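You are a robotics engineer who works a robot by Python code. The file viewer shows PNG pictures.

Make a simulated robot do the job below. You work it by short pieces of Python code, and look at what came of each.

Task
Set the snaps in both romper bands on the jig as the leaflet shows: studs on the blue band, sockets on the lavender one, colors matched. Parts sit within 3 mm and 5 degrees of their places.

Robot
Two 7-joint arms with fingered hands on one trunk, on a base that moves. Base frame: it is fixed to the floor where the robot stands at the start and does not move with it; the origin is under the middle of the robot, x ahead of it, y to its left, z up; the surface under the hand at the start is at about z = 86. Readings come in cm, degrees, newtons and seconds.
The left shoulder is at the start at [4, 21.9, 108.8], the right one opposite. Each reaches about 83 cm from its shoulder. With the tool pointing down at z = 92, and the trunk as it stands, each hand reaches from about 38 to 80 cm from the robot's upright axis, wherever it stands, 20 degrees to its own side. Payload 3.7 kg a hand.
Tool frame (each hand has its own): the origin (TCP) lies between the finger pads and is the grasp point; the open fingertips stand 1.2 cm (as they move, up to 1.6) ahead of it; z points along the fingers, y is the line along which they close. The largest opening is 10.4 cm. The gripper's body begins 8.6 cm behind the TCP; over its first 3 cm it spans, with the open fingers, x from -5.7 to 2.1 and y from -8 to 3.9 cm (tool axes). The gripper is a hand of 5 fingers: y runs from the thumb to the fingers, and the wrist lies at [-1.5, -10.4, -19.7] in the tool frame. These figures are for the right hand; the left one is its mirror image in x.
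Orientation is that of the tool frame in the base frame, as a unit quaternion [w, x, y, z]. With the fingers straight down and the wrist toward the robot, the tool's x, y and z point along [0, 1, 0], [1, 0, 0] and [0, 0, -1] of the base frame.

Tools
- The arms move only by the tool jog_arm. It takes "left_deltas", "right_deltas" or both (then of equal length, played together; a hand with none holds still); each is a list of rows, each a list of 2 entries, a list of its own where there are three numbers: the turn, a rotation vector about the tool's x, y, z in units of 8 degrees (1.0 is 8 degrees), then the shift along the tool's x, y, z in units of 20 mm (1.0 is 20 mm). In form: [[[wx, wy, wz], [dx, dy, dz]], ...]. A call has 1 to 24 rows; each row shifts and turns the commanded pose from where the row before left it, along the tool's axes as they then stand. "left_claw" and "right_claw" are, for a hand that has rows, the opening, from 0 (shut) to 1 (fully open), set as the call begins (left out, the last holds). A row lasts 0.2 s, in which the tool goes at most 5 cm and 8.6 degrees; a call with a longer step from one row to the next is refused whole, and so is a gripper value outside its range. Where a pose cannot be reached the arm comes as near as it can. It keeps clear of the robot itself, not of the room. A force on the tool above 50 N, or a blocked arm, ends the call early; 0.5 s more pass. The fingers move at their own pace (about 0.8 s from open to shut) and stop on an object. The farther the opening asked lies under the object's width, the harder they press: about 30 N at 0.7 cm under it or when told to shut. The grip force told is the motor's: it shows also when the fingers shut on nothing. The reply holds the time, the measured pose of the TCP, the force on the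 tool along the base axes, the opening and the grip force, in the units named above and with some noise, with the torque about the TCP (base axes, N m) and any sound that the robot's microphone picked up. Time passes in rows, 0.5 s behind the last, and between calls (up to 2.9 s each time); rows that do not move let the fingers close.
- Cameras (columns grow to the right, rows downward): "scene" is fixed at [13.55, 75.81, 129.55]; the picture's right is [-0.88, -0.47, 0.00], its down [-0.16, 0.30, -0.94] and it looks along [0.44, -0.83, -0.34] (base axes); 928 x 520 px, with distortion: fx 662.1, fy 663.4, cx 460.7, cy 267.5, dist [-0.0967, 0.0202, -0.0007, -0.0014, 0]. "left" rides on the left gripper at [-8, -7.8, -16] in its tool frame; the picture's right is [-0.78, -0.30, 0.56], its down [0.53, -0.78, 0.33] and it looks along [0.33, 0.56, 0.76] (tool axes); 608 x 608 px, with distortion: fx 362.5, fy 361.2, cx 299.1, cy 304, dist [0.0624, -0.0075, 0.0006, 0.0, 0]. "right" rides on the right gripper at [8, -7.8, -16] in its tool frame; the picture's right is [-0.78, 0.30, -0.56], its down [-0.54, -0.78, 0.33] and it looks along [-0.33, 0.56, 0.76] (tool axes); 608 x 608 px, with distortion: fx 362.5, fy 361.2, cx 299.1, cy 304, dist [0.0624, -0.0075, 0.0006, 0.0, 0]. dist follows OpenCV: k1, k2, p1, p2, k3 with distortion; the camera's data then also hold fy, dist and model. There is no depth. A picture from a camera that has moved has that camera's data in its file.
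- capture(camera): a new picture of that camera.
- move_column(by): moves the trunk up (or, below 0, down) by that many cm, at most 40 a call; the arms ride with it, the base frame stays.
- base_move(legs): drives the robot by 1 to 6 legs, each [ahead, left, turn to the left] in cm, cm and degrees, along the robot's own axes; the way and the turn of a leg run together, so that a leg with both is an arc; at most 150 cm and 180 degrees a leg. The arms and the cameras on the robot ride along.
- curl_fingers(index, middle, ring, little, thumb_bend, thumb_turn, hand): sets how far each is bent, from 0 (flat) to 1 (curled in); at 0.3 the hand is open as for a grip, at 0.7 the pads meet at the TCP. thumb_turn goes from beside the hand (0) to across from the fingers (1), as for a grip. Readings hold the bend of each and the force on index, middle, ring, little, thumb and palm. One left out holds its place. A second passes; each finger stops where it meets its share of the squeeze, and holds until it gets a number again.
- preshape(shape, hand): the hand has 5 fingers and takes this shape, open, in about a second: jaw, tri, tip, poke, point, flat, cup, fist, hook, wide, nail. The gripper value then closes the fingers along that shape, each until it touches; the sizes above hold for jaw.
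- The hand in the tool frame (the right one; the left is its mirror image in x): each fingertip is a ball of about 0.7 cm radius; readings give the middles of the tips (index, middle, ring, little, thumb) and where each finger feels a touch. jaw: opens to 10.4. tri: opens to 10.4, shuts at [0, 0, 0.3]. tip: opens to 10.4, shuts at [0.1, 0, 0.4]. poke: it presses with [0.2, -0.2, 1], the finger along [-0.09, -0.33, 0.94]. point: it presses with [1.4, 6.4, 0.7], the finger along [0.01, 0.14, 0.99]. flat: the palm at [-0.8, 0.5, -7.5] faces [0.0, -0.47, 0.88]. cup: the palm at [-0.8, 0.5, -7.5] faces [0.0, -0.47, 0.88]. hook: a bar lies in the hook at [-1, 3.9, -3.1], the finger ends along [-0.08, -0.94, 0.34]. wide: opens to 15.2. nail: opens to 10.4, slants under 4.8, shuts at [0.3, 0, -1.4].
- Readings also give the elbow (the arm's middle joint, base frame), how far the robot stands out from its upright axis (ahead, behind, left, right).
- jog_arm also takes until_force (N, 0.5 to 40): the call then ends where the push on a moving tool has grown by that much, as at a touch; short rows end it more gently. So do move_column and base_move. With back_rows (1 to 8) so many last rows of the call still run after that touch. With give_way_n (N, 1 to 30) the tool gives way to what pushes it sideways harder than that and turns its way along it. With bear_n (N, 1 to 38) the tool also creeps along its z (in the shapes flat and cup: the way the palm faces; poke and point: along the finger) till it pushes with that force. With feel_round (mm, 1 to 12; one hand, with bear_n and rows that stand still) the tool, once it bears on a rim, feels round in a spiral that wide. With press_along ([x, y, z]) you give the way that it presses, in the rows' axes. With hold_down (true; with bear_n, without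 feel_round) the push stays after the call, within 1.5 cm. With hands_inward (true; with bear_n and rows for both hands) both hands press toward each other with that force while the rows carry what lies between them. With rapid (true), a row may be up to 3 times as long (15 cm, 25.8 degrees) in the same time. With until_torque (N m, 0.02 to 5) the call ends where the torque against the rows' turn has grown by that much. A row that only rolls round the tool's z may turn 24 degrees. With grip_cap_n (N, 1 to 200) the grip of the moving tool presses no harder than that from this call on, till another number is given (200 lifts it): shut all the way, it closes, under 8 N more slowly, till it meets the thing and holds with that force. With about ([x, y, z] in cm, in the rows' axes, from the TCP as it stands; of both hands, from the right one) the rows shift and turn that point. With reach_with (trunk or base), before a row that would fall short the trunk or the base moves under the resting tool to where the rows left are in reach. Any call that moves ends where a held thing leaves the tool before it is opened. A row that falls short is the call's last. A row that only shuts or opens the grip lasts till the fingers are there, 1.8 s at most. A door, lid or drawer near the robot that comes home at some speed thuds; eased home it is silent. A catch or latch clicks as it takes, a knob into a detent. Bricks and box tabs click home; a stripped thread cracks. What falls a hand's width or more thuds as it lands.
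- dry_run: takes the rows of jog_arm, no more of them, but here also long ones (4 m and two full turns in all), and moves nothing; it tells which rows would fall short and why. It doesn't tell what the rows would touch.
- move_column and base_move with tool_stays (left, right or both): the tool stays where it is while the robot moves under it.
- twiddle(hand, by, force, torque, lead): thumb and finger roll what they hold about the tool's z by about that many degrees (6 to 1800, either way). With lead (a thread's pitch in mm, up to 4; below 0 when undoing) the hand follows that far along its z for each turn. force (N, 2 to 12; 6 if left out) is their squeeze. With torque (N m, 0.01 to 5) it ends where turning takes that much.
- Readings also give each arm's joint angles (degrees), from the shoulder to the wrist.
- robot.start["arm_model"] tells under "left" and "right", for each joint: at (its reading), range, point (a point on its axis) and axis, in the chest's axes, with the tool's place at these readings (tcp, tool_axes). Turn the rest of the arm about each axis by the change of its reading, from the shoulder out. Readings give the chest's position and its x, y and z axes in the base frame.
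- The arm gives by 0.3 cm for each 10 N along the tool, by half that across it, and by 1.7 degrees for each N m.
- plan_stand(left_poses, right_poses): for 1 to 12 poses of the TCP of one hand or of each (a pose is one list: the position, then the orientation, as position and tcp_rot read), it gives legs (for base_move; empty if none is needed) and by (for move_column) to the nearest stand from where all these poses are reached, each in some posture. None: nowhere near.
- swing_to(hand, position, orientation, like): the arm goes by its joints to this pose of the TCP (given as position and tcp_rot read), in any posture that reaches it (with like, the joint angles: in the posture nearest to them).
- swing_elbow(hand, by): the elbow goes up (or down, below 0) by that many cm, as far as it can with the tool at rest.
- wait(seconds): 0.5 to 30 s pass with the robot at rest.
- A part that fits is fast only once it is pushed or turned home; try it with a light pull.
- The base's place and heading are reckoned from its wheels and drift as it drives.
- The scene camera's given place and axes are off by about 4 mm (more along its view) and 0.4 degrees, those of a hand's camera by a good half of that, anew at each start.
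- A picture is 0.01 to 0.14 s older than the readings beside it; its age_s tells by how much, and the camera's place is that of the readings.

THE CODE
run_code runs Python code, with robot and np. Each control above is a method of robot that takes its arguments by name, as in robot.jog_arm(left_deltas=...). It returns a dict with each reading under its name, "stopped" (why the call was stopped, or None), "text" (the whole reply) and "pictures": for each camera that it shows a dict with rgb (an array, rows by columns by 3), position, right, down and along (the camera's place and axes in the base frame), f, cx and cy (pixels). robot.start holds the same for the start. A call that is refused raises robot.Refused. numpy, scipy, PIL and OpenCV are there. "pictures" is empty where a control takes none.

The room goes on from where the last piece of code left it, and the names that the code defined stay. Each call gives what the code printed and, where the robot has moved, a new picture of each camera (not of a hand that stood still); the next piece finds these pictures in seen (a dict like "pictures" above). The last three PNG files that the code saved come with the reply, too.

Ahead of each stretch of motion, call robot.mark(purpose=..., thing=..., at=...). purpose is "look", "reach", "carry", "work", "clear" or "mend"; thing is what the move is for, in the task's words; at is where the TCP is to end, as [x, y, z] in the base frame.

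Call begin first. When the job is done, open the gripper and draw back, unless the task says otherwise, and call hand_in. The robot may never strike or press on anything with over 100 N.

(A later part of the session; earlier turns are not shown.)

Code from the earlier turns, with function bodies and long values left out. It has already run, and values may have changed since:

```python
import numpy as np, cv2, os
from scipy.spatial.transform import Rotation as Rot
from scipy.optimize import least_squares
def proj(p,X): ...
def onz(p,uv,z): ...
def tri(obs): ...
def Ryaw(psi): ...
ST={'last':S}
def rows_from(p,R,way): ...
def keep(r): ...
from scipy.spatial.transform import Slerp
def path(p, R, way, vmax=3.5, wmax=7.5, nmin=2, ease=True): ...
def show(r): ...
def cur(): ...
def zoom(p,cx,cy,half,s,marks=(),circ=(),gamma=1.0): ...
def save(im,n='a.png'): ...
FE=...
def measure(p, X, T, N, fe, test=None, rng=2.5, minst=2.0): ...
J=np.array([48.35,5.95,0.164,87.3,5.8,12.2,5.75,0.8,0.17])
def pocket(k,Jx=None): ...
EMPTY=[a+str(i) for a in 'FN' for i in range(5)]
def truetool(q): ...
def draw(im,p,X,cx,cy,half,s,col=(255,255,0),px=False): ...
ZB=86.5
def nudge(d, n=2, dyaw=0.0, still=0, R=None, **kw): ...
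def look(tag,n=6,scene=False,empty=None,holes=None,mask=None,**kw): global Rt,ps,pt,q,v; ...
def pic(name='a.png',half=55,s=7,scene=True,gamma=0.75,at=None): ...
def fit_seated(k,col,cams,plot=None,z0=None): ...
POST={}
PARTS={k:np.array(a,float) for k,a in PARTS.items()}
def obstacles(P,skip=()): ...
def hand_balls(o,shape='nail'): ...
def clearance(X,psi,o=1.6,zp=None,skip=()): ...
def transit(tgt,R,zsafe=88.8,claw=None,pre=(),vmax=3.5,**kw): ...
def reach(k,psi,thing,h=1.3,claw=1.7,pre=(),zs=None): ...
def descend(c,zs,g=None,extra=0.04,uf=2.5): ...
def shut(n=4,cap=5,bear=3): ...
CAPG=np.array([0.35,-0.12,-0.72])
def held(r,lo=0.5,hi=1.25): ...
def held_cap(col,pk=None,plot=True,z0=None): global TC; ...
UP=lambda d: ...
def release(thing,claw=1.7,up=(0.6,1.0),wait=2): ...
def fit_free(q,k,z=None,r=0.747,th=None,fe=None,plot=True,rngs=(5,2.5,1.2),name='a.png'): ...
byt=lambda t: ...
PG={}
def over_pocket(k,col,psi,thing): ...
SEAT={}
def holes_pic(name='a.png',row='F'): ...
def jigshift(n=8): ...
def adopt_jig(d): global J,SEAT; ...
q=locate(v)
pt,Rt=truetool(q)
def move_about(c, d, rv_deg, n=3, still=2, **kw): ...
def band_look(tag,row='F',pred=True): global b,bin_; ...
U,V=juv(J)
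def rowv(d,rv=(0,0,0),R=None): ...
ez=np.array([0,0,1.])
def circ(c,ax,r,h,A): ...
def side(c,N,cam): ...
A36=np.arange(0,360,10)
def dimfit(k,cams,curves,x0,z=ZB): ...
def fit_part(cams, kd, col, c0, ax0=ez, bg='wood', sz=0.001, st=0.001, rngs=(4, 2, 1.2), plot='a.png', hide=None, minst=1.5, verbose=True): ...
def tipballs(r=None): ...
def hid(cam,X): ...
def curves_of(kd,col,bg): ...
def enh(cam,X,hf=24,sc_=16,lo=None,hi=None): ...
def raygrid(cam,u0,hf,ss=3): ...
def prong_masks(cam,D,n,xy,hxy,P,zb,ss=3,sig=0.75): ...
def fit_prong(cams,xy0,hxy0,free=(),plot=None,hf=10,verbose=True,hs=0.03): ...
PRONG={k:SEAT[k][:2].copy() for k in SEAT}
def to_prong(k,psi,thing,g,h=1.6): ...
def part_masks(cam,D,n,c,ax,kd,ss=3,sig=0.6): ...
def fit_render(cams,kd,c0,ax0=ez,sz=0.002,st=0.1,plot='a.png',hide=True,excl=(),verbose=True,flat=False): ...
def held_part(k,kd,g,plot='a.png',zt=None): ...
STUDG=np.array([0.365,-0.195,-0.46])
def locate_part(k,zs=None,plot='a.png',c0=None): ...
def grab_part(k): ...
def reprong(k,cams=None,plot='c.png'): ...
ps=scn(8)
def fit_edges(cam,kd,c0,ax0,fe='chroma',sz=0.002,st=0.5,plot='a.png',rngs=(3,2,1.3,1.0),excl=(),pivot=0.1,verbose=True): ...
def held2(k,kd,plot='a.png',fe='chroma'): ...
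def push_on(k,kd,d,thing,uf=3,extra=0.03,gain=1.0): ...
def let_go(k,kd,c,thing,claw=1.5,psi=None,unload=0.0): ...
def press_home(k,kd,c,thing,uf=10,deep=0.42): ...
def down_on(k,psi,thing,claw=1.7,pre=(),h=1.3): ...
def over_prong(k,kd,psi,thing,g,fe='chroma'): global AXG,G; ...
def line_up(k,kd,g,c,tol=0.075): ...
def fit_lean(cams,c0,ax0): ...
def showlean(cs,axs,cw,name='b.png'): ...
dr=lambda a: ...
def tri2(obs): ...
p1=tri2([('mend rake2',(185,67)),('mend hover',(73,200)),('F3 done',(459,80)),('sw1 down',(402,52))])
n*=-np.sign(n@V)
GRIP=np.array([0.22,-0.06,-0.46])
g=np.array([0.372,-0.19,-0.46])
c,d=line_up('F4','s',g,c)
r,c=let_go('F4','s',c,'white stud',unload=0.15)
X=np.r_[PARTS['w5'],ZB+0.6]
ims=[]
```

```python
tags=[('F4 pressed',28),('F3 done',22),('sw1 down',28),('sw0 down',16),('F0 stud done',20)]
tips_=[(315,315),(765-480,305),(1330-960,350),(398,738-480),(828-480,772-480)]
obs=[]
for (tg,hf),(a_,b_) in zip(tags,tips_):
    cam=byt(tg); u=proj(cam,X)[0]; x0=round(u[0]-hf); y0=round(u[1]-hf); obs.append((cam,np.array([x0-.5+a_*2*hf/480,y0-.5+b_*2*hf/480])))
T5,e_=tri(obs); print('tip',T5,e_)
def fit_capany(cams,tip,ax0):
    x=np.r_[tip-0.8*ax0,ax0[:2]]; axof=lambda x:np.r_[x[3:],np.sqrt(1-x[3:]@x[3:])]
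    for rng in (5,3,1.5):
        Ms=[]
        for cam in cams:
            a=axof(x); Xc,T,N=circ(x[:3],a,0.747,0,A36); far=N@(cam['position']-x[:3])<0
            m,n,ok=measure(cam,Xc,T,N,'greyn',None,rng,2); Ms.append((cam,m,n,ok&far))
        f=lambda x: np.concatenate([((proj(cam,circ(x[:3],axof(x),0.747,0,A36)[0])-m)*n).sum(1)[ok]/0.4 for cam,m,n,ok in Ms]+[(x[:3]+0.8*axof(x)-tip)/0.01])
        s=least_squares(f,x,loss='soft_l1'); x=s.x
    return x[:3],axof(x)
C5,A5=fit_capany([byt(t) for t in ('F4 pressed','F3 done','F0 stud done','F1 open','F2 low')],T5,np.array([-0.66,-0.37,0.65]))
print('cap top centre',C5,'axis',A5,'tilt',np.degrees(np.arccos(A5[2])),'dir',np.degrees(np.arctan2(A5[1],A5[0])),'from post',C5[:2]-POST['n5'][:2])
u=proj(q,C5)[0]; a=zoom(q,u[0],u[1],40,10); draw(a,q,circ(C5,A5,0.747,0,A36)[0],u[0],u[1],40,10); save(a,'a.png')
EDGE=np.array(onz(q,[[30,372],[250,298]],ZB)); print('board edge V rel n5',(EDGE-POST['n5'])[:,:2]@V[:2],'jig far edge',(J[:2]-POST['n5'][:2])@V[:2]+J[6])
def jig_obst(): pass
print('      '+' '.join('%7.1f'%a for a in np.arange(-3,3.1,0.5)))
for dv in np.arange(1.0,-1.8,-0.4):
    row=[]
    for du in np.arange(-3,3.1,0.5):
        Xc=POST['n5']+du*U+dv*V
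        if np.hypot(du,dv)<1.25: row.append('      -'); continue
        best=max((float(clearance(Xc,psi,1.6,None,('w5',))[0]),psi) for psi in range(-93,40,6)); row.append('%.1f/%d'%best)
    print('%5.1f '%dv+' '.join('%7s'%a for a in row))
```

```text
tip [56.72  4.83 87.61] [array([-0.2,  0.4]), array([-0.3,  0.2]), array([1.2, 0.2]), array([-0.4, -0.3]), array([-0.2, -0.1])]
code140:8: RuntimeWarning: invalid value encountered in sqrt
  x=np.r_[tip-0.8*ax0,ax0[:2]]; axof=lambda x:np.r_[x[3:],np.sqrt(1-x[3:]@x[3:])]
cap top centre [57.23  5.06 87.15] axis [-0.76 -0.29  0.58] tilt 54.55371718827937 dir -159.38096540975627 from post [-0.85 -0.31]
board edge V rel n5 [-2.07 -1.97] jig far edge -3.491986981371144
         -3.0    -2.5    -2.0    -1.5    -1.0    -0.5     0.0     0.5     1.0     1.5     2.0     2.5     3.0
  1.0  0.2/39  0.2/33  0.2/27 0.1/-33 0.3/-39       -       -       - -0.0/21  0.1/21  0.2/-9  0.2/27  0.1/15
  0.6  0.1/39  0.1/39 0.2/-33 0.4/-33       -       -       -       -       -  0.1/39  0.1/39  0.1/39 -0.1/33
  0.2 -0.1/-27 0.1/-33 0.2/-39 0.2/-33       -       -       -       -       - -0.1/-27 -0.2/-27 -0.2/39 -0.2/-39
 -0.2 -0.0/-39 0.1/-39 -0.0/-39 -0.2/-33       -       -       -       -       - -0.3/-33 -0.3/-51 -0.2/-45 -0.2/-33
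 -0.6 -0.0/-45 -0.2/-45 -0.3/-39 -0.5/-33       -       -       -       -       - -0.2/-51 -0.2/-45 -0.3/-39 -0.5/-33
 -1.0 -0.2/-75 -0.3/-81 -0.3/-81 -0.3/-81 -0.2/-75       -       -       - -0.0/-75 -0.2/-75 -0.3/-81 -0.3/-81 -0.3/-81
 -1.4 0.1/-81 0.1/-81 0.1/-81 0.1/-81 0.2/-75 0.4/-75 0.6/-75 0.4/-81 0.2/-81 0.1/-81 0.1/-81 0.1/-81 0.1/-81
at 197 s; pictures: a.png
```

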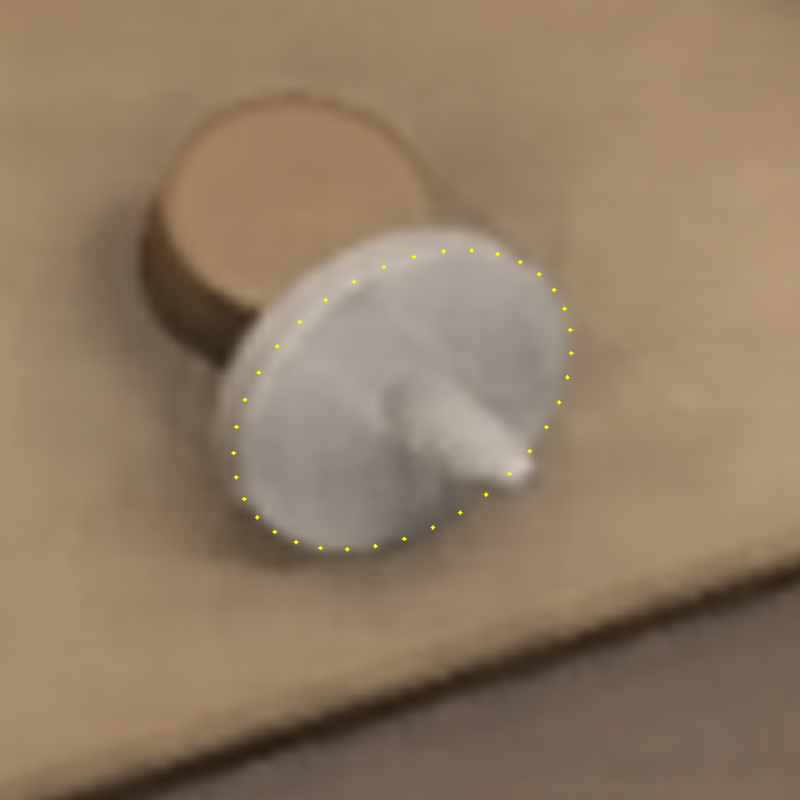

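```python
cw=fit_free(q,'w2',plot=False); 
for k,skip in [('w2',()),('w0',()),('p0',('w5',)),('p0',('w5','p1')),('p1',('w5',)),('p1',('w5','p0'))]:
    res_=[(psi,)+clearance(PARTS[k],psi,1.6,None,tuple(skip)+(k,)) for psi in range(-99,52,5)]
    print(k,skip,' '.join('%d:%.2f%s'%(a,c_,'' if c_>0.15 else '('+n_+')') for a,c_,n_ in res_ if c_>-0.25))
# block 3 near corners from a close view
cam=byt('drop'); print('block corners',np.array(onz(cam,[[169.5,296.0],[180.5,290.0]],87.75)), PARTS['w2'])
for k in ('w2','w0'):
    for psi in (-70,-86):
        R=Ryaw(psi); tp=np.r_[PARTS[k],ZB]-R@GRIP; print(k,psi,'camera to leaflet',(tp+R@[8,-7.8,-16]-p1)@n)
```

```text
w2 [69.003, -8.95, 86.73] moved [ 0.11 -0.06] n 57 rms 0.50 in tool [ 6.04 16.68  1.04]
w2 () -99:0.02(block3) -94:0.14(block3) -89:0.25 -84:0.36 -79:0.47 -74:0.57 -69:0.68 -64:0.78 -59:0.67 -54:0.42 -49:0.17 -44:-0.05(bandl) -39:-0.23(bandl)
w0 () -99:0.94 -94:0.70 -89:0.45 -84:0.21 -79:-0.06(block2) -44:-0.24(bandl) 41:-0.04(bandl) 46:0.17 51:0.38
p0 ('w5',) -94:-0.15(n6) -89:-0.03(n6) -84:0.09(n6) -79:-0.09(n5) -44:-0.12(n5) -39:0.14(n5) -34:0.41 -29:0.42 -24:0.21 -19:0.04(f6) -14:-0.06(f6) -9:-0.13(f6) -4:-0.14(f6) 1:-0.07(n6) 6:-0.20(n6)
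p0 ('w5', 'p1') -94:-0.15(n6) -89:-0.03(n6) -84:0.09(n6) -79:-0.09(n5) -44:-0.12(n5) -39:0.14(n5) -34:0.41 -29:0.42 -24:0.21 -19:0.04(f6) -14:-0.06(f6) -9:-0.13(f6) -4:-0.14(f6) 1:-0.07(n6) 6:-0.20(n6)
p1 ('w5',) 
p1 ('w5', 'p0') 
block corners [[69.62 -7.89 87.75]
 [69.7  -8.56 87.75]] [68.89 -8.89]
w2 -70 camera to leaflet 6.259962064539946
w2 -86 camera to leaflet 4.328896312982552
w0 -70 camera to leaflet 5.697488667179142
w0 -86 camera to leaflet 3.7664229156217472
at 197 s; pictures: none, as the robot has not moved
```

```python
for psi in range(-99,60,6):
    B=hand_balls(1.6); R=Ryaw(psi); P_=np.r_[PARTS['p1'],ZB]+np.outer(B[:,0],R[:,0])+np.outer(B[:,1],R[:,1])+np.outer(B[:,2],ez)
    D={k:(d-B[:,3]).min() for k,d in obstacles(P_,('p1','w5','p0')).items()}; print(psi,[(k,round(float(D[k]),2)) for k in sorted(D,key=D.get)[:3]])
print('p1 rel n7 (U,V)',(PARTS['p1']-POST['n7'][:2])@U[:2],(PARTS['p1']-POST['n7'][:2])@V[:2])
cam=byt('F4 above'); u=proj(cam,np.r_[PARTS['p1'],ZB])[0]; save(zoom(cam,u[0]-30,u[1]-10,110,5,gamma=0.9),'a.png')
```

```text
-99 [('n6', -0.64), ('n7', -0.22), ('jig', 1.43)]
-93 [('n6', -0.64), ('n7', -0.38), ('jig', 1.63)]
-87 [('n6', -0.64), ('n7', -0.56), ('jig', 1.68)]
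-81 [('n7', -0.67), ('n6', -0.64), ('n8', 1.61)]
-75 [('n7', -0.76), ('n6', -0.5), ('n8', 1.61)]
-69 [('n7', -0.76), ('n6', -0.28), ('jig', 1.5)]
-63 [('n7', -0.76), ('n6', -0.04), ('jig', 1.13)]
-57 [('n7', -0.76), ('n6', 0.21), ('jig', 0.78)]
-51 [('n7', -0.63), ('jig', 0.44), ('n6', 0.45)]
-45 [('n7', -0.5), ('jig', 0.13), ('n6', 0.66)]
-39 [('n7', -0.33), ('jig', -0.15), ('n6', 0.86)]
-33 [('jig', -0.37), ('n7', -0.18), ('n6', 1.03)]
-27 [('jig', -0.49), ('n7', -0.02), ('kp0', 0.91)]
-21 [('jig', -0.49), ('n7', 0.14), ('kp0', 0.68)]
-15 [('jig', -0.55), ('n7', 0.29), ('kp0', 0.49)]
-9 [('jig', -0.56), ('kp0', 0.36), ('n7', 0.44)]
-3 [('jig', -0.56), ('kp0', 0.29), ('n7', 0.59)]
3 [('jig', -0.56), ('kp0', 0.29), ('n7', 0.73)]
9 [('jig', -0.56), ('kp0', 0.33), ('n7', 0.87)]
15 [('jig', -0.56), ('kp0', 0.44), ('n7', 1.0)]
21 [('jig', -0.56), ('kp0', 0.61), ('n7', 1.0)]
27 [('jig', -0.56), ('kp0', 0.84), ('n7', 1.0)]
33 [('jig', -0.55), ('n7', 0.87), ('kp0', 1.1)]
39 [('jig', -0.49), ('n7', 0.74), ('n6', 0.94)]
45 [('jig', -0.49), ('n7', 0.6), ('n6', 0.75)]
51 [('jig', -0.39), ('n7', 0.45), ('n6', 0.54)]
57 [('jig', -0.18), ('n7', 0.31), ('n6', 0.32)]
p1 rel n7 (U,V) -1.7674754693935952 -0.4327371679609759
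at 197 s; pictures: a.png
```

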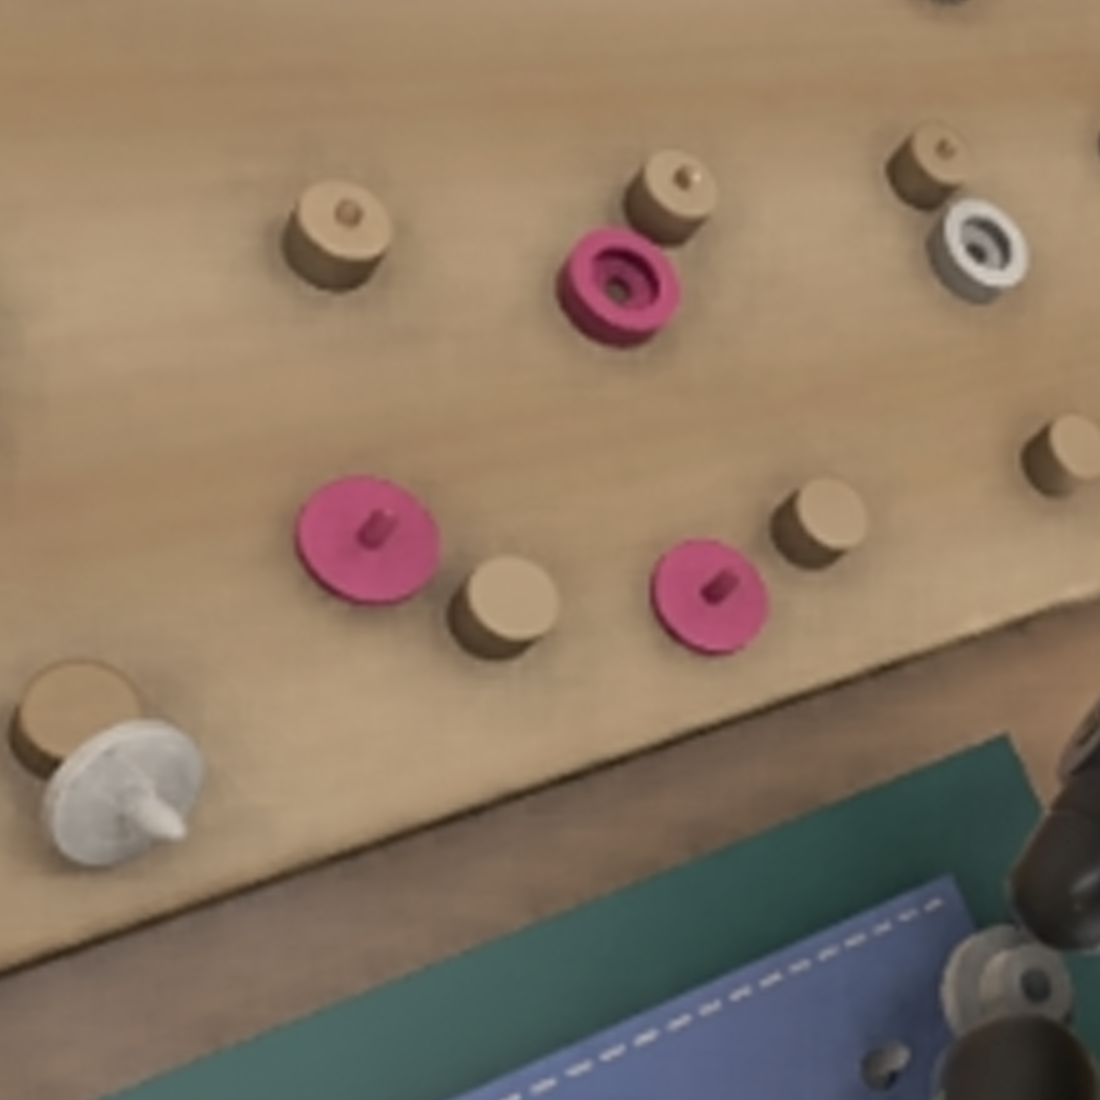

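```python
def carry(tgt,R,up=2.4,hop=0.8,vmax=3.0,claw=None,away=(0,0,0),**kw):
    p,Rc=cur(); zt=max(p[2]+up,tgt[2]+hop); away=np.array(away,float)
    lift=[(p+away+[0,0,d],Rc) for d in np.arange(0.8,min(up,1.7),0.8)]
    if away.any(): lift=[(p+away*0.8+[0,0,0.35],Rc)]+lift
    p1=lift[-1][0]; dxy=np.r_[(tgt-p1)[:2],0]; n=np.linalg.norm(dxy); e=dxy/max(n,1e-6); k=min(1.0,n/3)
    sl=Slerp([0,1],Rot.from_matrix([Rc,R]))
    a=p1+e*k; a[2]=zt; b=tgt-e*k; b[2]=zt
    rest=path(p1,Rc,[(a,sl(0.08).as_matrix()),(b,sl(0.92).as_matrix()),(tgt,R)],vmax,7.5)
    rows=rows_from(p,Rc,lift+rest)
    t=robot.dry_run(right_deltas=rows)['text']
    if 'every row is in reach' not in t: raise RuntimeError(t)
    if claw is not None: kw['right_claw']=claw
    r=keep(robot.jog_arm(right_deltas=rows,**kw)); show(r); return r
AWAY=np.zeros(3)
def to_pocket(k,psi,thing,h=0.6):
    global AWAY
    R=Ryaw(psi); tgt=pocket(k)+[0,0,0.25+h+0.2]-R@CAPG; aw,AWAY=AWAY,np.zeros(3)
    robot.mark(purpose='carry',thing=thing,at=[float(a) for a in tgt-[0,0,h+0.2]])
    return carry(tgt,R,up=2.9,hop=1.0,away=aw)
GRIP=np.array([0.25,-0.08,-0.46])
def down_cap(k,psi,thing,pre=(),h=1.4,claw=1.7):
    r=reach(k,psi,thing,h=h,pre=pre,claw=claw); look(k+' above',skip=[k]); c=fit_free(q,k,name='c.png')
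    if np.linalg.norm(c[:2]-PARTS[k])>0.25: raise RuntimeError('differs from the map')
    PARTS[k]=c[:2].copy(); r=descend(c,ZB,extra=0.0,uf=3); look(k+' down',skip=[k]); c=fit_free(q,k); t=Rt.T@(c-pt)
    return c,(0.13<t[0]<0.36 and abs(t[1]+0.08)<0.3 and t[2]<-0.5)
def grab_cap(k):
    r=shut(cap=4.5)
    if not held(r): look('miss'); pic(); raise RuntimeError('not held')
    del PARTS[k]
c,ok=down_cap('w2',-64,'white cap',pre=[UP(0.7)],h=1.85); print(ok); pic('b.png')
```

```text
t 199.5 pos [68.77, -9.05, 87.44] F [0.5, 0.3, 0.0] M [0.01, 0.02, 0.01] open 1.72 grip 0.1 ff [0.1, 0.1, 0.1, 0.0, 0.1, 0.0] tips [0.26, 1.63, -1.29] [0.16, -1.58, -1.5] q [99.4, 32.3, -112.6, 61.9, -110.9, 86.6, -75.9] stopped None
    right joints allow a turn about the tool's z of : [30.0, -80.0]
locate n 0 3 1 rms 0.41 [-0.023, -0.046, -0.061, 0.057, 0.035, -0.123]
tool [68.784, -9.113, 87.455] yaw -64.21 tilt [-0.37 -0.22]
w2 [68.956, -8.934, 86.73] moved [ 0.07 -0.04] n 35 rms 1.53 in tool [ 0.24 -0.09  0.72]
move [-0.02 -0.   -1.41]
t 200.4 pos [68.83, -9.27, 86.05] F [0.4, -0.3, 1.3] M [0.0, 0.0, -0.01] open 1.72 grip 0.0 ff [0.7, 0.1, 0.0, 0.1, 0.0, 0.0] tips [0.28, 1.55, -1.43] [0.16, -1.58, -1.5] q [98.1, 32.3, -112.9, 61.9, -111.5, 85.4, -75.1] stopped None
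    right_touch : [[0.69, 1.19, -0.65], None, None, None, None]
    right joints allow a turn about the tool's z of : [30.0, -80.0]
locate n 0 3 0 rms 0.26 [0.04, 0.018, 0.018, 0.002, -0.022, -0.039]
tool [68.789, -9.192, 86.1] yaw -64.12 tilt [-0.21 -0.21]
w2 [68.957, -8.921, 86.73] moved [0.   0.01] n 37 rms 1.75 in tool [ 0.27 -0.17 -0.63]
True
at 200 s; pictures: scene, right, c.png, a.png, b.png
```

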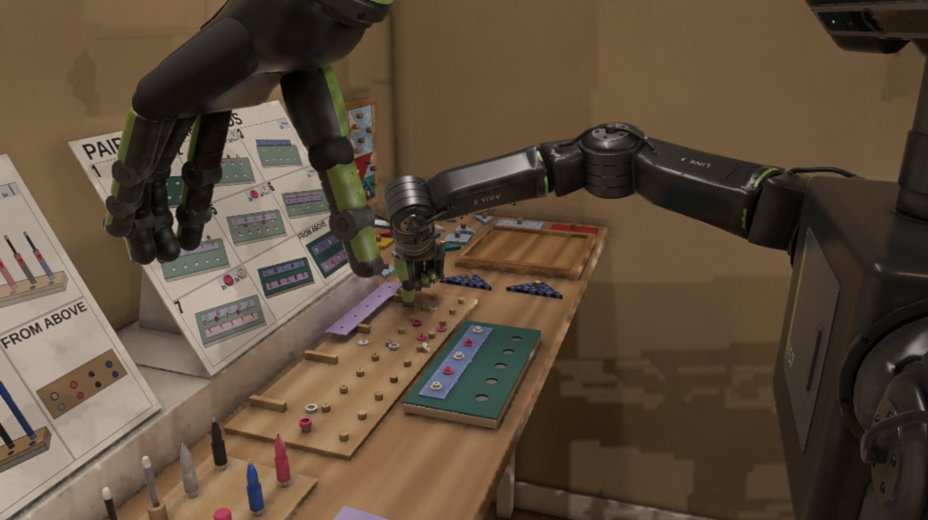

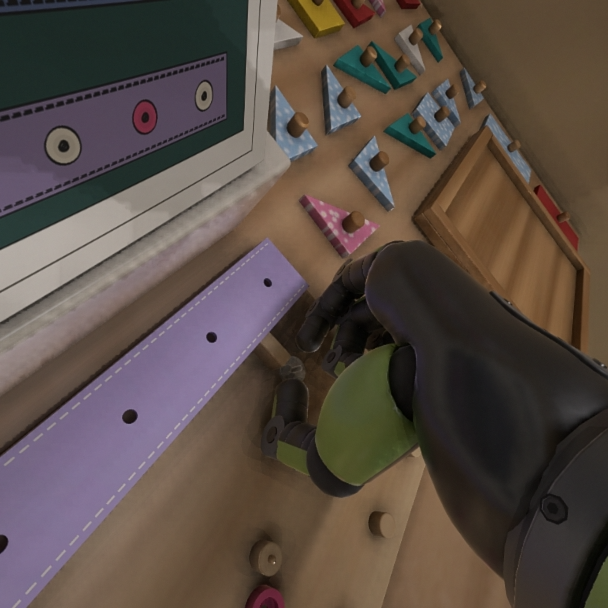

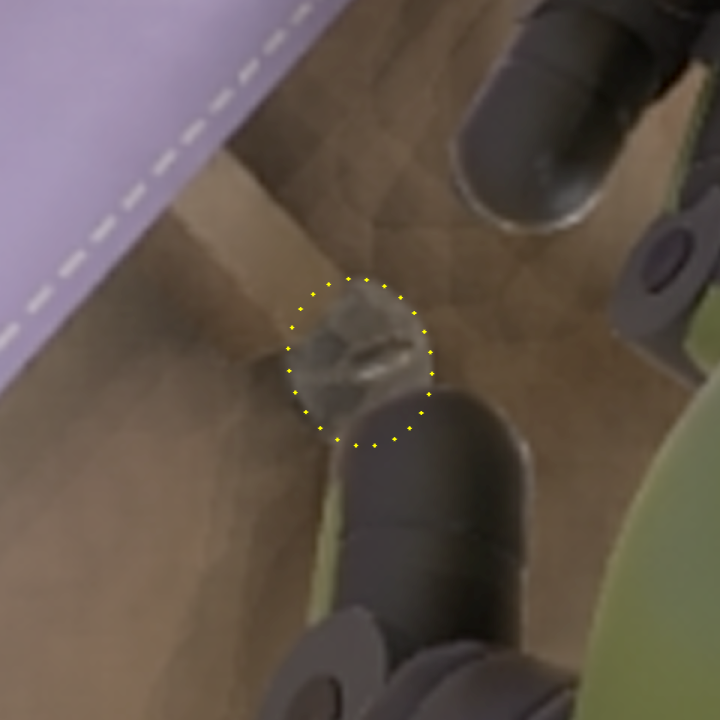

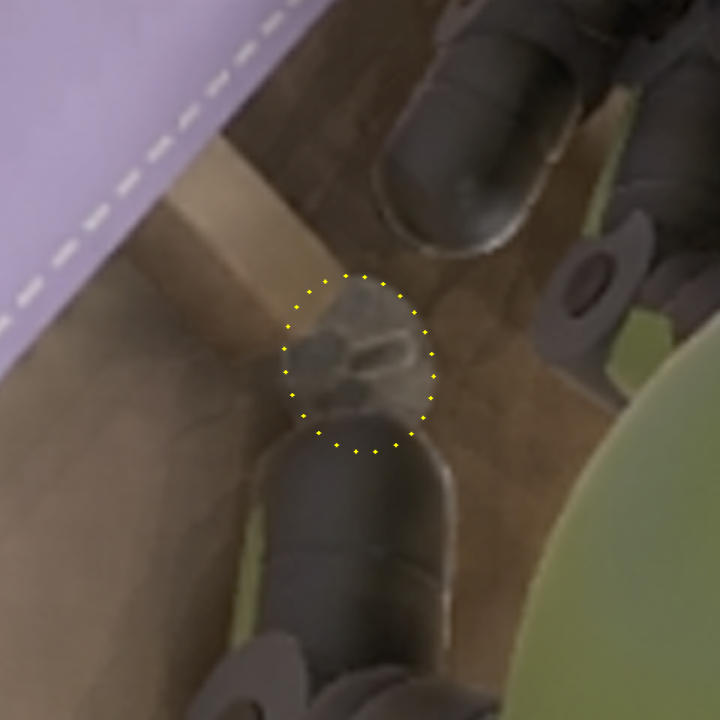

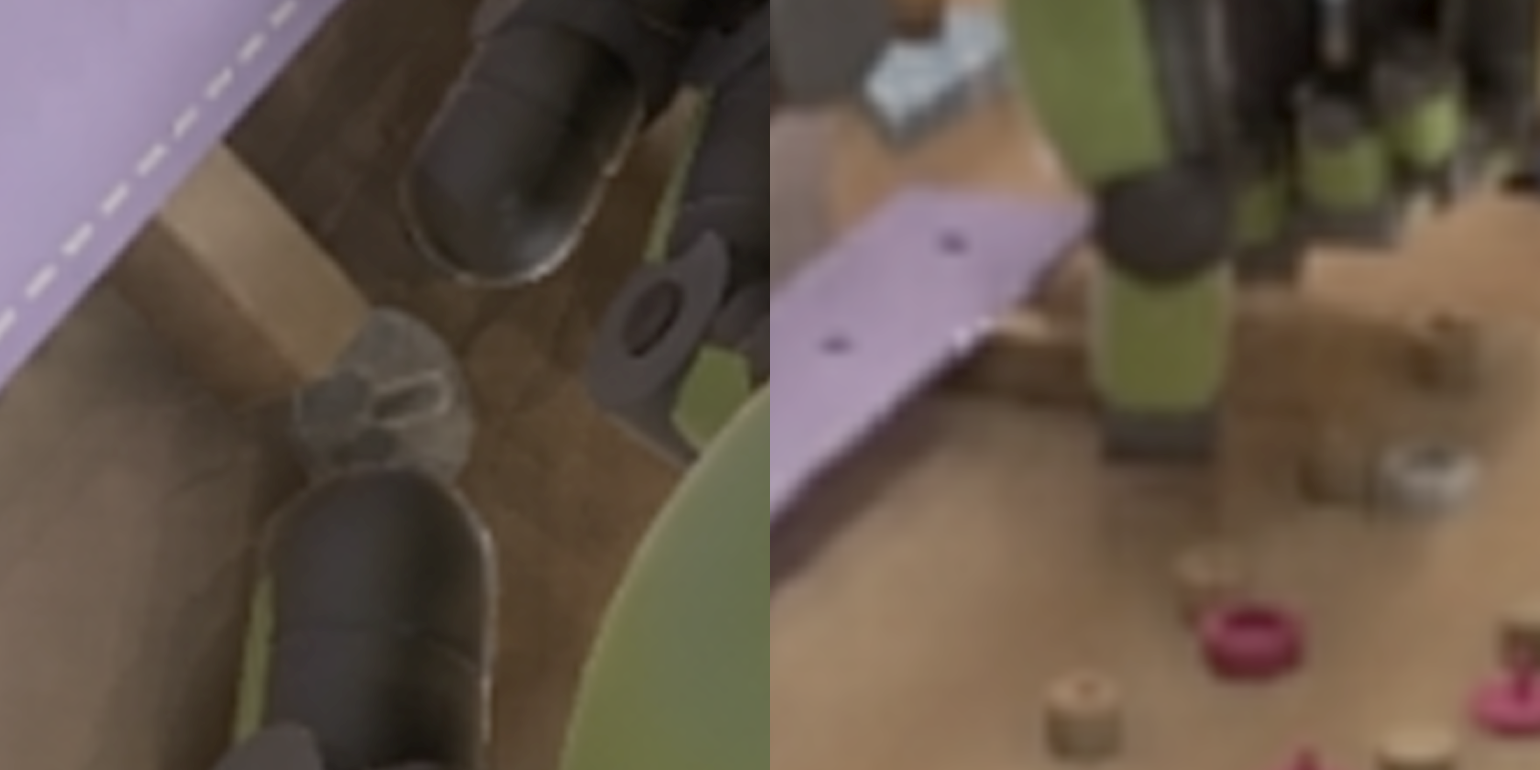

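```python
grab_cap('w2'); PG.pop('w2',None); AWAY=-0.35*V
d=over_pocket('N4','w',-45,'white cap')
```

```text
t 202.4 pos [68.81, -9.25, 86.02] F [-0.3, -1.0, 3.4] M [0.0, -0.04, -0.02] open 1.01 grip 4.5 ff [4.1, 0.1, 0.0, 0.0, 4.3, 0.0] tips [0.42, 1.12, -1.48] [0.15, -1.36, -1.43] q [98.0, 32.3, -112.9, 61.9, -111.6, 85.4, -75.1] stopped None
    right_mean force : [0.12, -0.28, 3.46]
    right_touch : [[0.32, 0.57, -0.92], None, None, None, [0.31, -0.87, -0.83]]
    right joints allow a turn about the tool's z of : [30.0, -80.0]
t 205.5 pos [46.83, -2.95, 87.63] F [-0.7, 0.1, 0.1] M [-0.04, 0.03, 0.0] open 0.97 grip 4.6 ff [2.9, 0.0, 0.0, 0.0, 2.8, 0.0] tips [0.42, 1.12, -1.48] [0.15, -1.36, -1.43] q [107.3, 51.5, -113.7, 127.4, -116.7, 98.8, -51.7] stopped None
    right_touch : [[0.25, 0.57, -0.81], None, None, None, [0.31, -0.78, -0.75]]
    right joints allow a turn about the tool's z of : [260.0, -90.0]
locate n 113 0 4 rms 0.42 [-0.099, -0.089, -0.149, 0.1, 0.012, -0.052]
tool [46.939, -3.051, 87.594] yaw -44.81 tilt [ 0.06 -0.12]
cap in tool [0.394, -0.115, -0.721] tilt [ 0.98 -3.21] rms 0.33 36 base [47.135, -2.689, 88.314]
d [-0.08 -0.09 -0.65]
t 206.4 pos [46.93, -3.23, 86.95] F [0.1, 0.3, 1.1] M [0.0, -0.05, -0.01] open 0.92 grip 4.5 ff [5.0, 0.1, 0.0, 0.1, 3.6, 0.0] tips [0.36, 1.14, -1.43] [0.29, -1.29, -1.49] q [106.5, 51.5, -114.2, 127.4, -117.7, 98.3, -51.2] stopped None
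    right_touch : [[0.29, 0.9, -0.78], None, None, None, [0.26, -0.87, -0.76]]
    right joints allow a turn about the tool's z of : [260.0, -90.0]
locate n 110 0 4 rms 0.44 [-0.051, -0.024, -0.032, 0.022, 0.048, 0.03]
tool [46.87, -3.138, 86.965] yaw -44.73 tilt [ 0.09 -0.09]
cap in tool [0.395, -0.077, -0.719] tilt [ 4.49 -2.31] rms 0.50 36 base [47.093, -2.802, 87.684]
d [-0.04  0.02 -0.07]
at 206 s; pictures: scene, right, a.png
```

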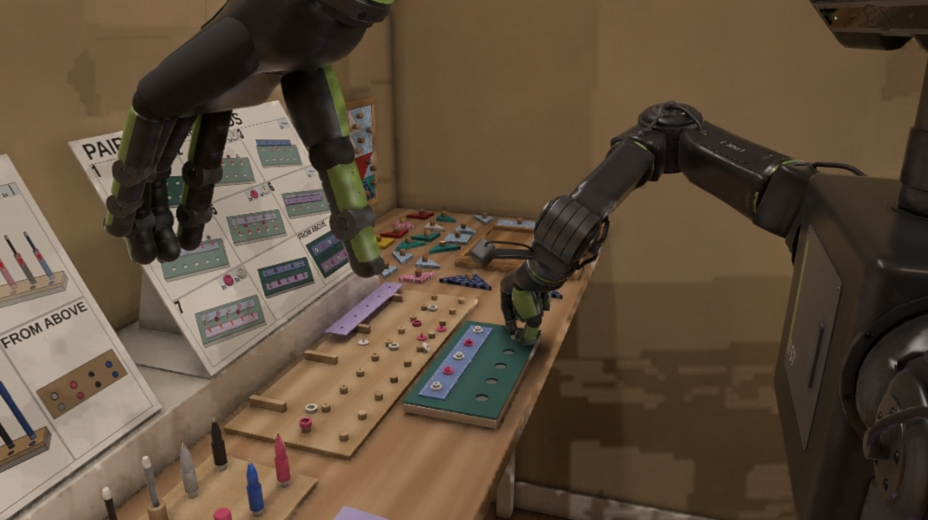

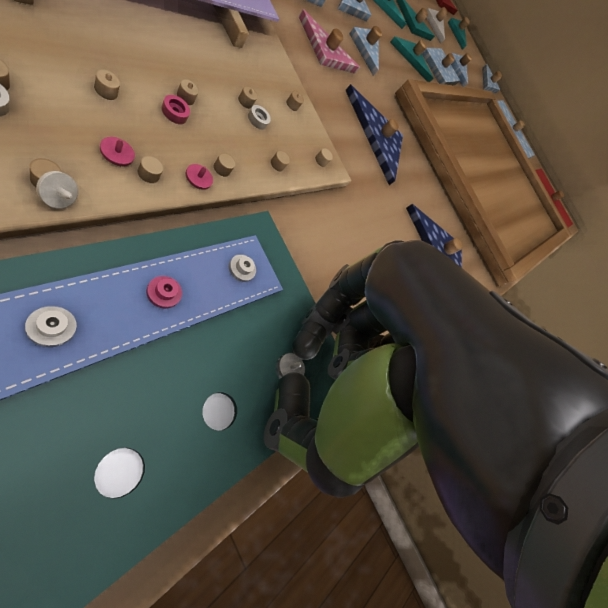

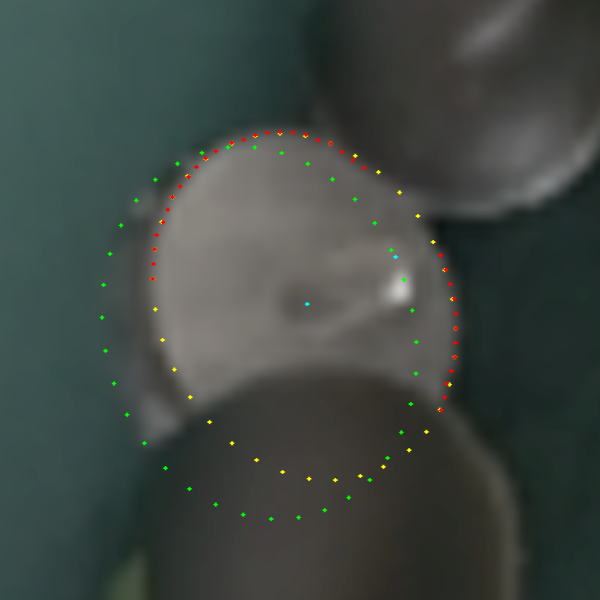

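```python
def set_cap(k,col,d,thing,tol=0.075):
    emp=[a for a in EMPTY if a!=k]
    for it in range(4):
        if np.hypot(*d[:2])<tol and d[2]>-0.15: break
        d[2]=min(d[2],0) if ST['last']['right_wrist_force'][2]<1.5 else 0.04
        r=nudge(d,n=1,until_force=3)
        look(k+' set',empty=emp); c=held_cap(col,k,plot=False); d=pocket(k)+[0,0,0.27]-c; print('d',d); tol=0.09
    else: raise RuntimeError('not centred')
    release(thing,up=(0.6,0.8)); EMPTY.remove(k)
    look(k+' done',scene=True); z=fit_seated(k,col,[q,ps]); pic('b.png',at=pocket(k),half=35,s=9); SEAT[k]=z
    off=z[:3]-pocket(k)
    if abs(off[2])>0.08 or np.hypot(*z[3:])>np.radians(6): raise RuntimeError('not seated')
set_cap('N4','w',d,'white cap')
```

```text
t 208.1 pos [46.81, -3.2, 88.45] F [0.1, 0.7, -0.1] M [0.0, 0.01, 0.03] open 1.72 grip 0.0 ff [0.0, 0.0, 0.0, 0.0, 0.1, 0.0] tips [0.28, 1.6, -1.41] [0.32, -1.52, -1.45] q [108.1, 51.9, -113.0, 127.6, -115.8, 99.4, -52.4] stopped None
    right joints allow a turn about the tool's z of : [260.0, -90.0]
locate n 113 0 4 rms 0.39 [-0.028, 0.093, -0.022, 0.129, 0.011, -0.006]
tool [46.841, -3.178, 88.324] yaw -44.74 tilt [ 0.05 -0.08]
N4 off [0.024, -0.065, 0.004] tilt [-1.21 -0.39] n [np.int64(40), np.int64(43)] rms 0.91
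at 208 s; pictures: scene, right, b.png
```

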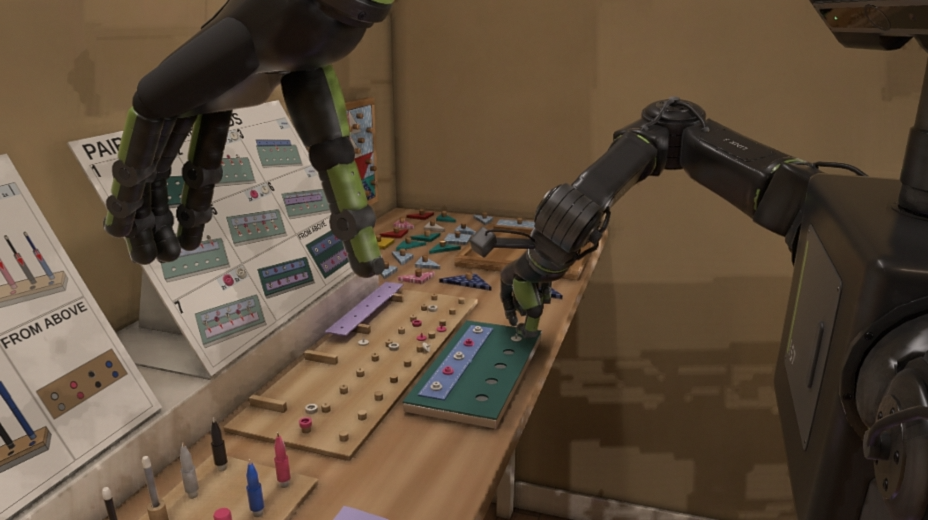

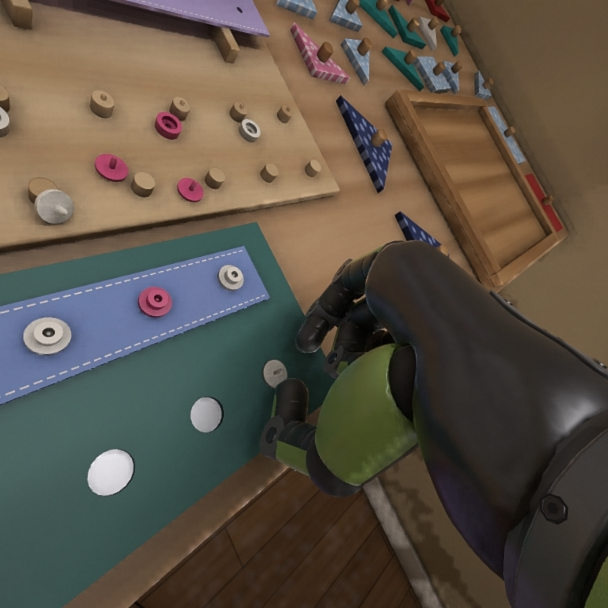

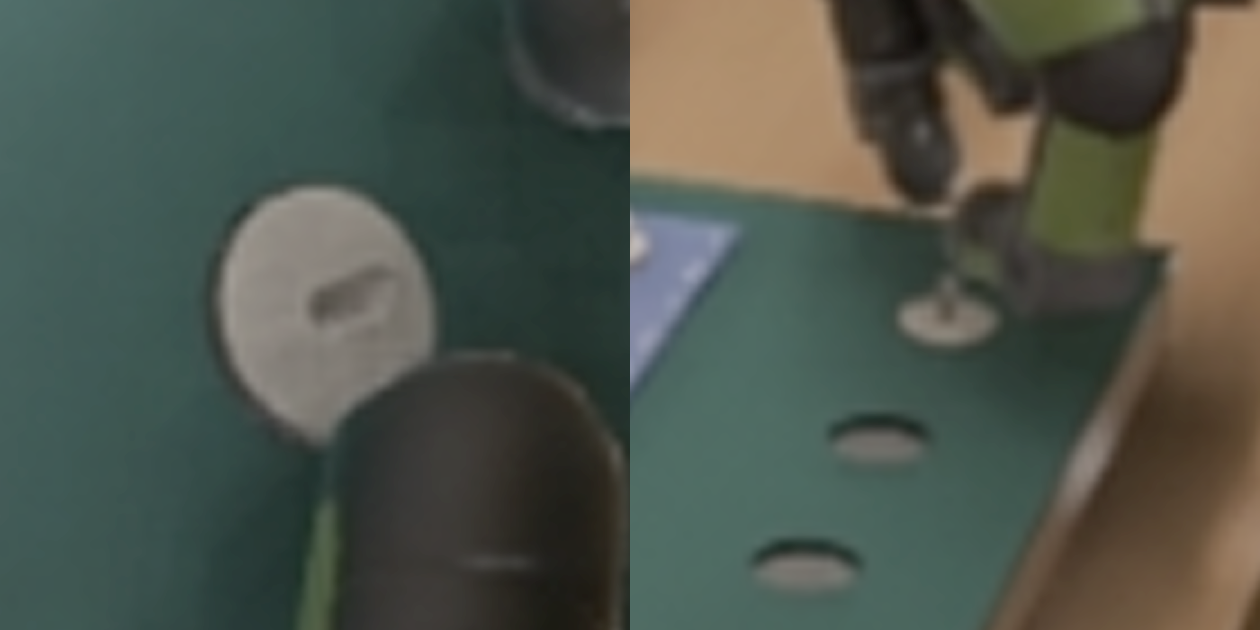

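```python
def ballfit(tag,which,c0,r0,arc):
    cam=byt(tag); t_,R_=truetool(cam); x=np.r_[c0[:2],r0]
    def cv(x):
        C=t_+R_@np.r_[x[:2],c0[2]]; d=C-cam['position']; d/=np.linalg.norm(d); e1=cam['right']-d*(d@cam['right']); e1/=np.linalg.norm(e1); e2=np.cross(d,e1); a=np.radians(arc)
        N=np.outer(np.cos(a),e1)+np.outer(np.sin(a),e2); return C+x[2]*N,np.cross(d,N),N
    for rng in (4,2,1.2):
        m,n_,ok=measure(cam,*cv(x),'nB',None,rng,2)
        s=least_squares(lambda x:np.r_[((proj(cam,cv(x)[0])-m)*n_).sum(1)[ok]/0.3,(x[2]-r0)/0.03],x,loss='soft_l1'); x=s.x
    print(tag,which,np.round(x,3),ok.sum(),'read',cam['read']['right_fingertips'][0 if which=='index' else 4])
    u=proj(cam,t_+R_@[0.3,0,-1])[0]; a=zoom(cam,u[0],u[1],40,8,gamma=0.7); draw(a,cam,cv(x)[0],u[0],u[1],40,8); draw(a,cam,m[ok],u[0],u[1],40,8,(255,0,0),True); return a
FE['nB']=lambda c:-c[...,2]
ims=[ballfit('F1 open','index',[0.35,1.5,-1.14],0.68,np.arange(30,200,10)),ballfit('F3 done','thumb',[0.3,-1.65,-1.22],0.75,np.arange(190,350,10)),
     ballfit('F4 open','index',[0.35,1.5,-1.14],0.68,np.arange(30,200,10)),ballfit('F1 stud above','index',[0.35,1.0,-1.14],0.68,np.r_[np.arange(10,70,10),np.arange(160,210,10)])]
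save(np.vstack([np.hstack(ims[:2]),np.hstack(ims[2:])]),'a.png')
C5,A5=fit_capany([byt(t) for t in ('F4 pressed','F3 done','F0 stud done','F1 open','F2 low','N4 done','N4 low','N4 above')],T5,A5); print(C5,A5,np.degrees(np.arccos(A5[2])),np.degrees(np.arctan2(A5[1],A5[0])))
```

```text
F1 open index [0.26 1.54 0.66] 16 read [0.34, 1.54, -1.37]
F3 done thumb [ 0.15 -1.65  0.77] 16 read [0.2, -1.67, -1.53]
F4 open index [0.29 1.55 0.67] 17 read [0.33, 1.45, -1.34]
F1 stud above index [0.32 1.02 0.68] 10 read [0.32, 1.01, -1.3]
[57.23  5.06 87.15] [-0.76 -0.29  0.58] 54.51945605111631 -159.00118540017274
at 208 s; pictures: a.png
```

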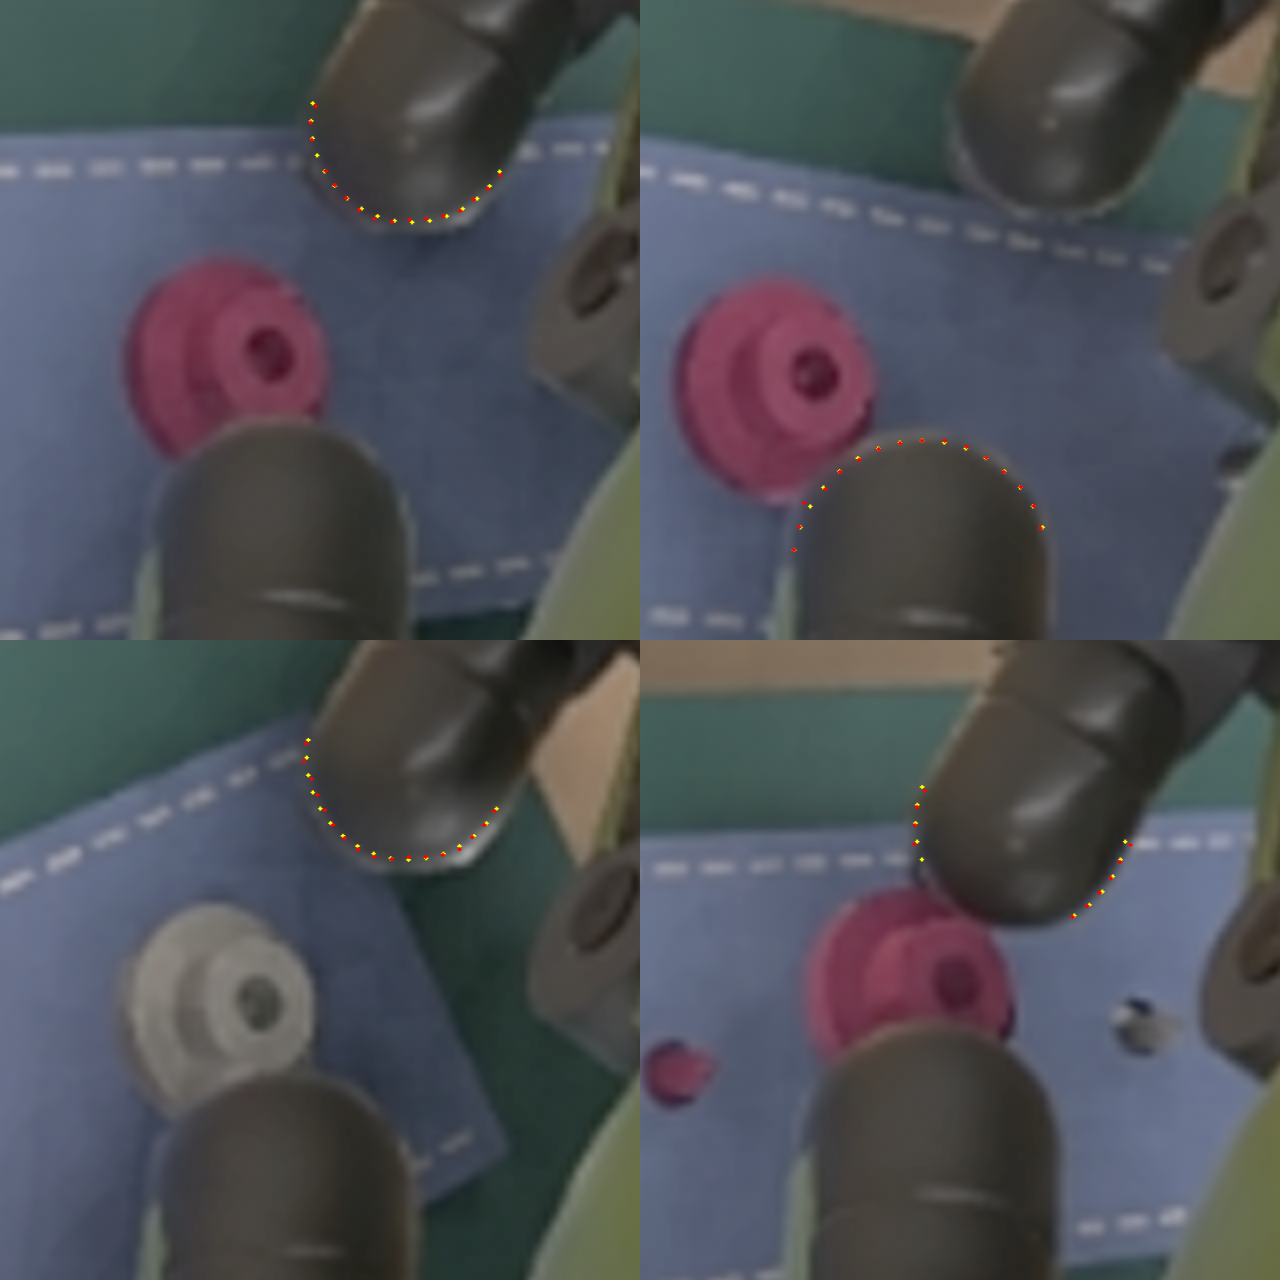

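```python
M5=C5-0.07*A5; PADG=np.array([0.26,-0.08,-0.87]); R=Ryaw(-71.5); tgt=M5-R@PADG
robot.mark(purpose='reach',thing='white cap',at=[float(a) for a in tgt])
r=transit(tgt+[0,0,1.35],R,claw=1.75/10.4)
look('w5 above',n=10,scene=True)
def draw5(C,A,name='b.png'):
    ims=[]
    for cam,hf,s_ in ((q,36,11),(ps,18,22)):
        u=proj(cam,C)[0]; a=zoom(cam,u[0],u[1],hf,s_,gamma=0.65); draw(a,cam,circ(C,A,0.747,0,A36[::2])[0],u[0],u[1],hf,s_,(255,0,0)); draw(a,cam,C+0.8*A,u[0],u[1],hf,s_); ims.append(a)
    save(np.hstack(ims),name)
draw5(C5,A5); print(Rt.T@(M5-pt))
```

```text
t 209.8 pos [57.16, 5.16, 87.67] F [-0.2, 0.3, 0.3] M [0.03, -0.01, 0.01] open 1.67 grip 0.2 ff [0.1, 0.0, 0.0, 0.1, 0.0, 0.1] tips [0.28, 1.6, -1.41] [0.32, -1.52, -1.45] q [102.7, 23.7, -111.7, 85.4, -100.9, 102.7, -41.5] stopped None
    right joints allow a turn about the tool's z of : [230.0, -110.0]
locate n 11 5 6 rms 0.42 [0.042, 0.008, -0.036, 0.068, 0.074, -0.098]
tool [57.149, 5.103, 87.76] yaw -71.63 tilt [-0.23  0.14]
[0.12 0.06 0.65]
at 210 s; pictures: scene, right, b.png
```

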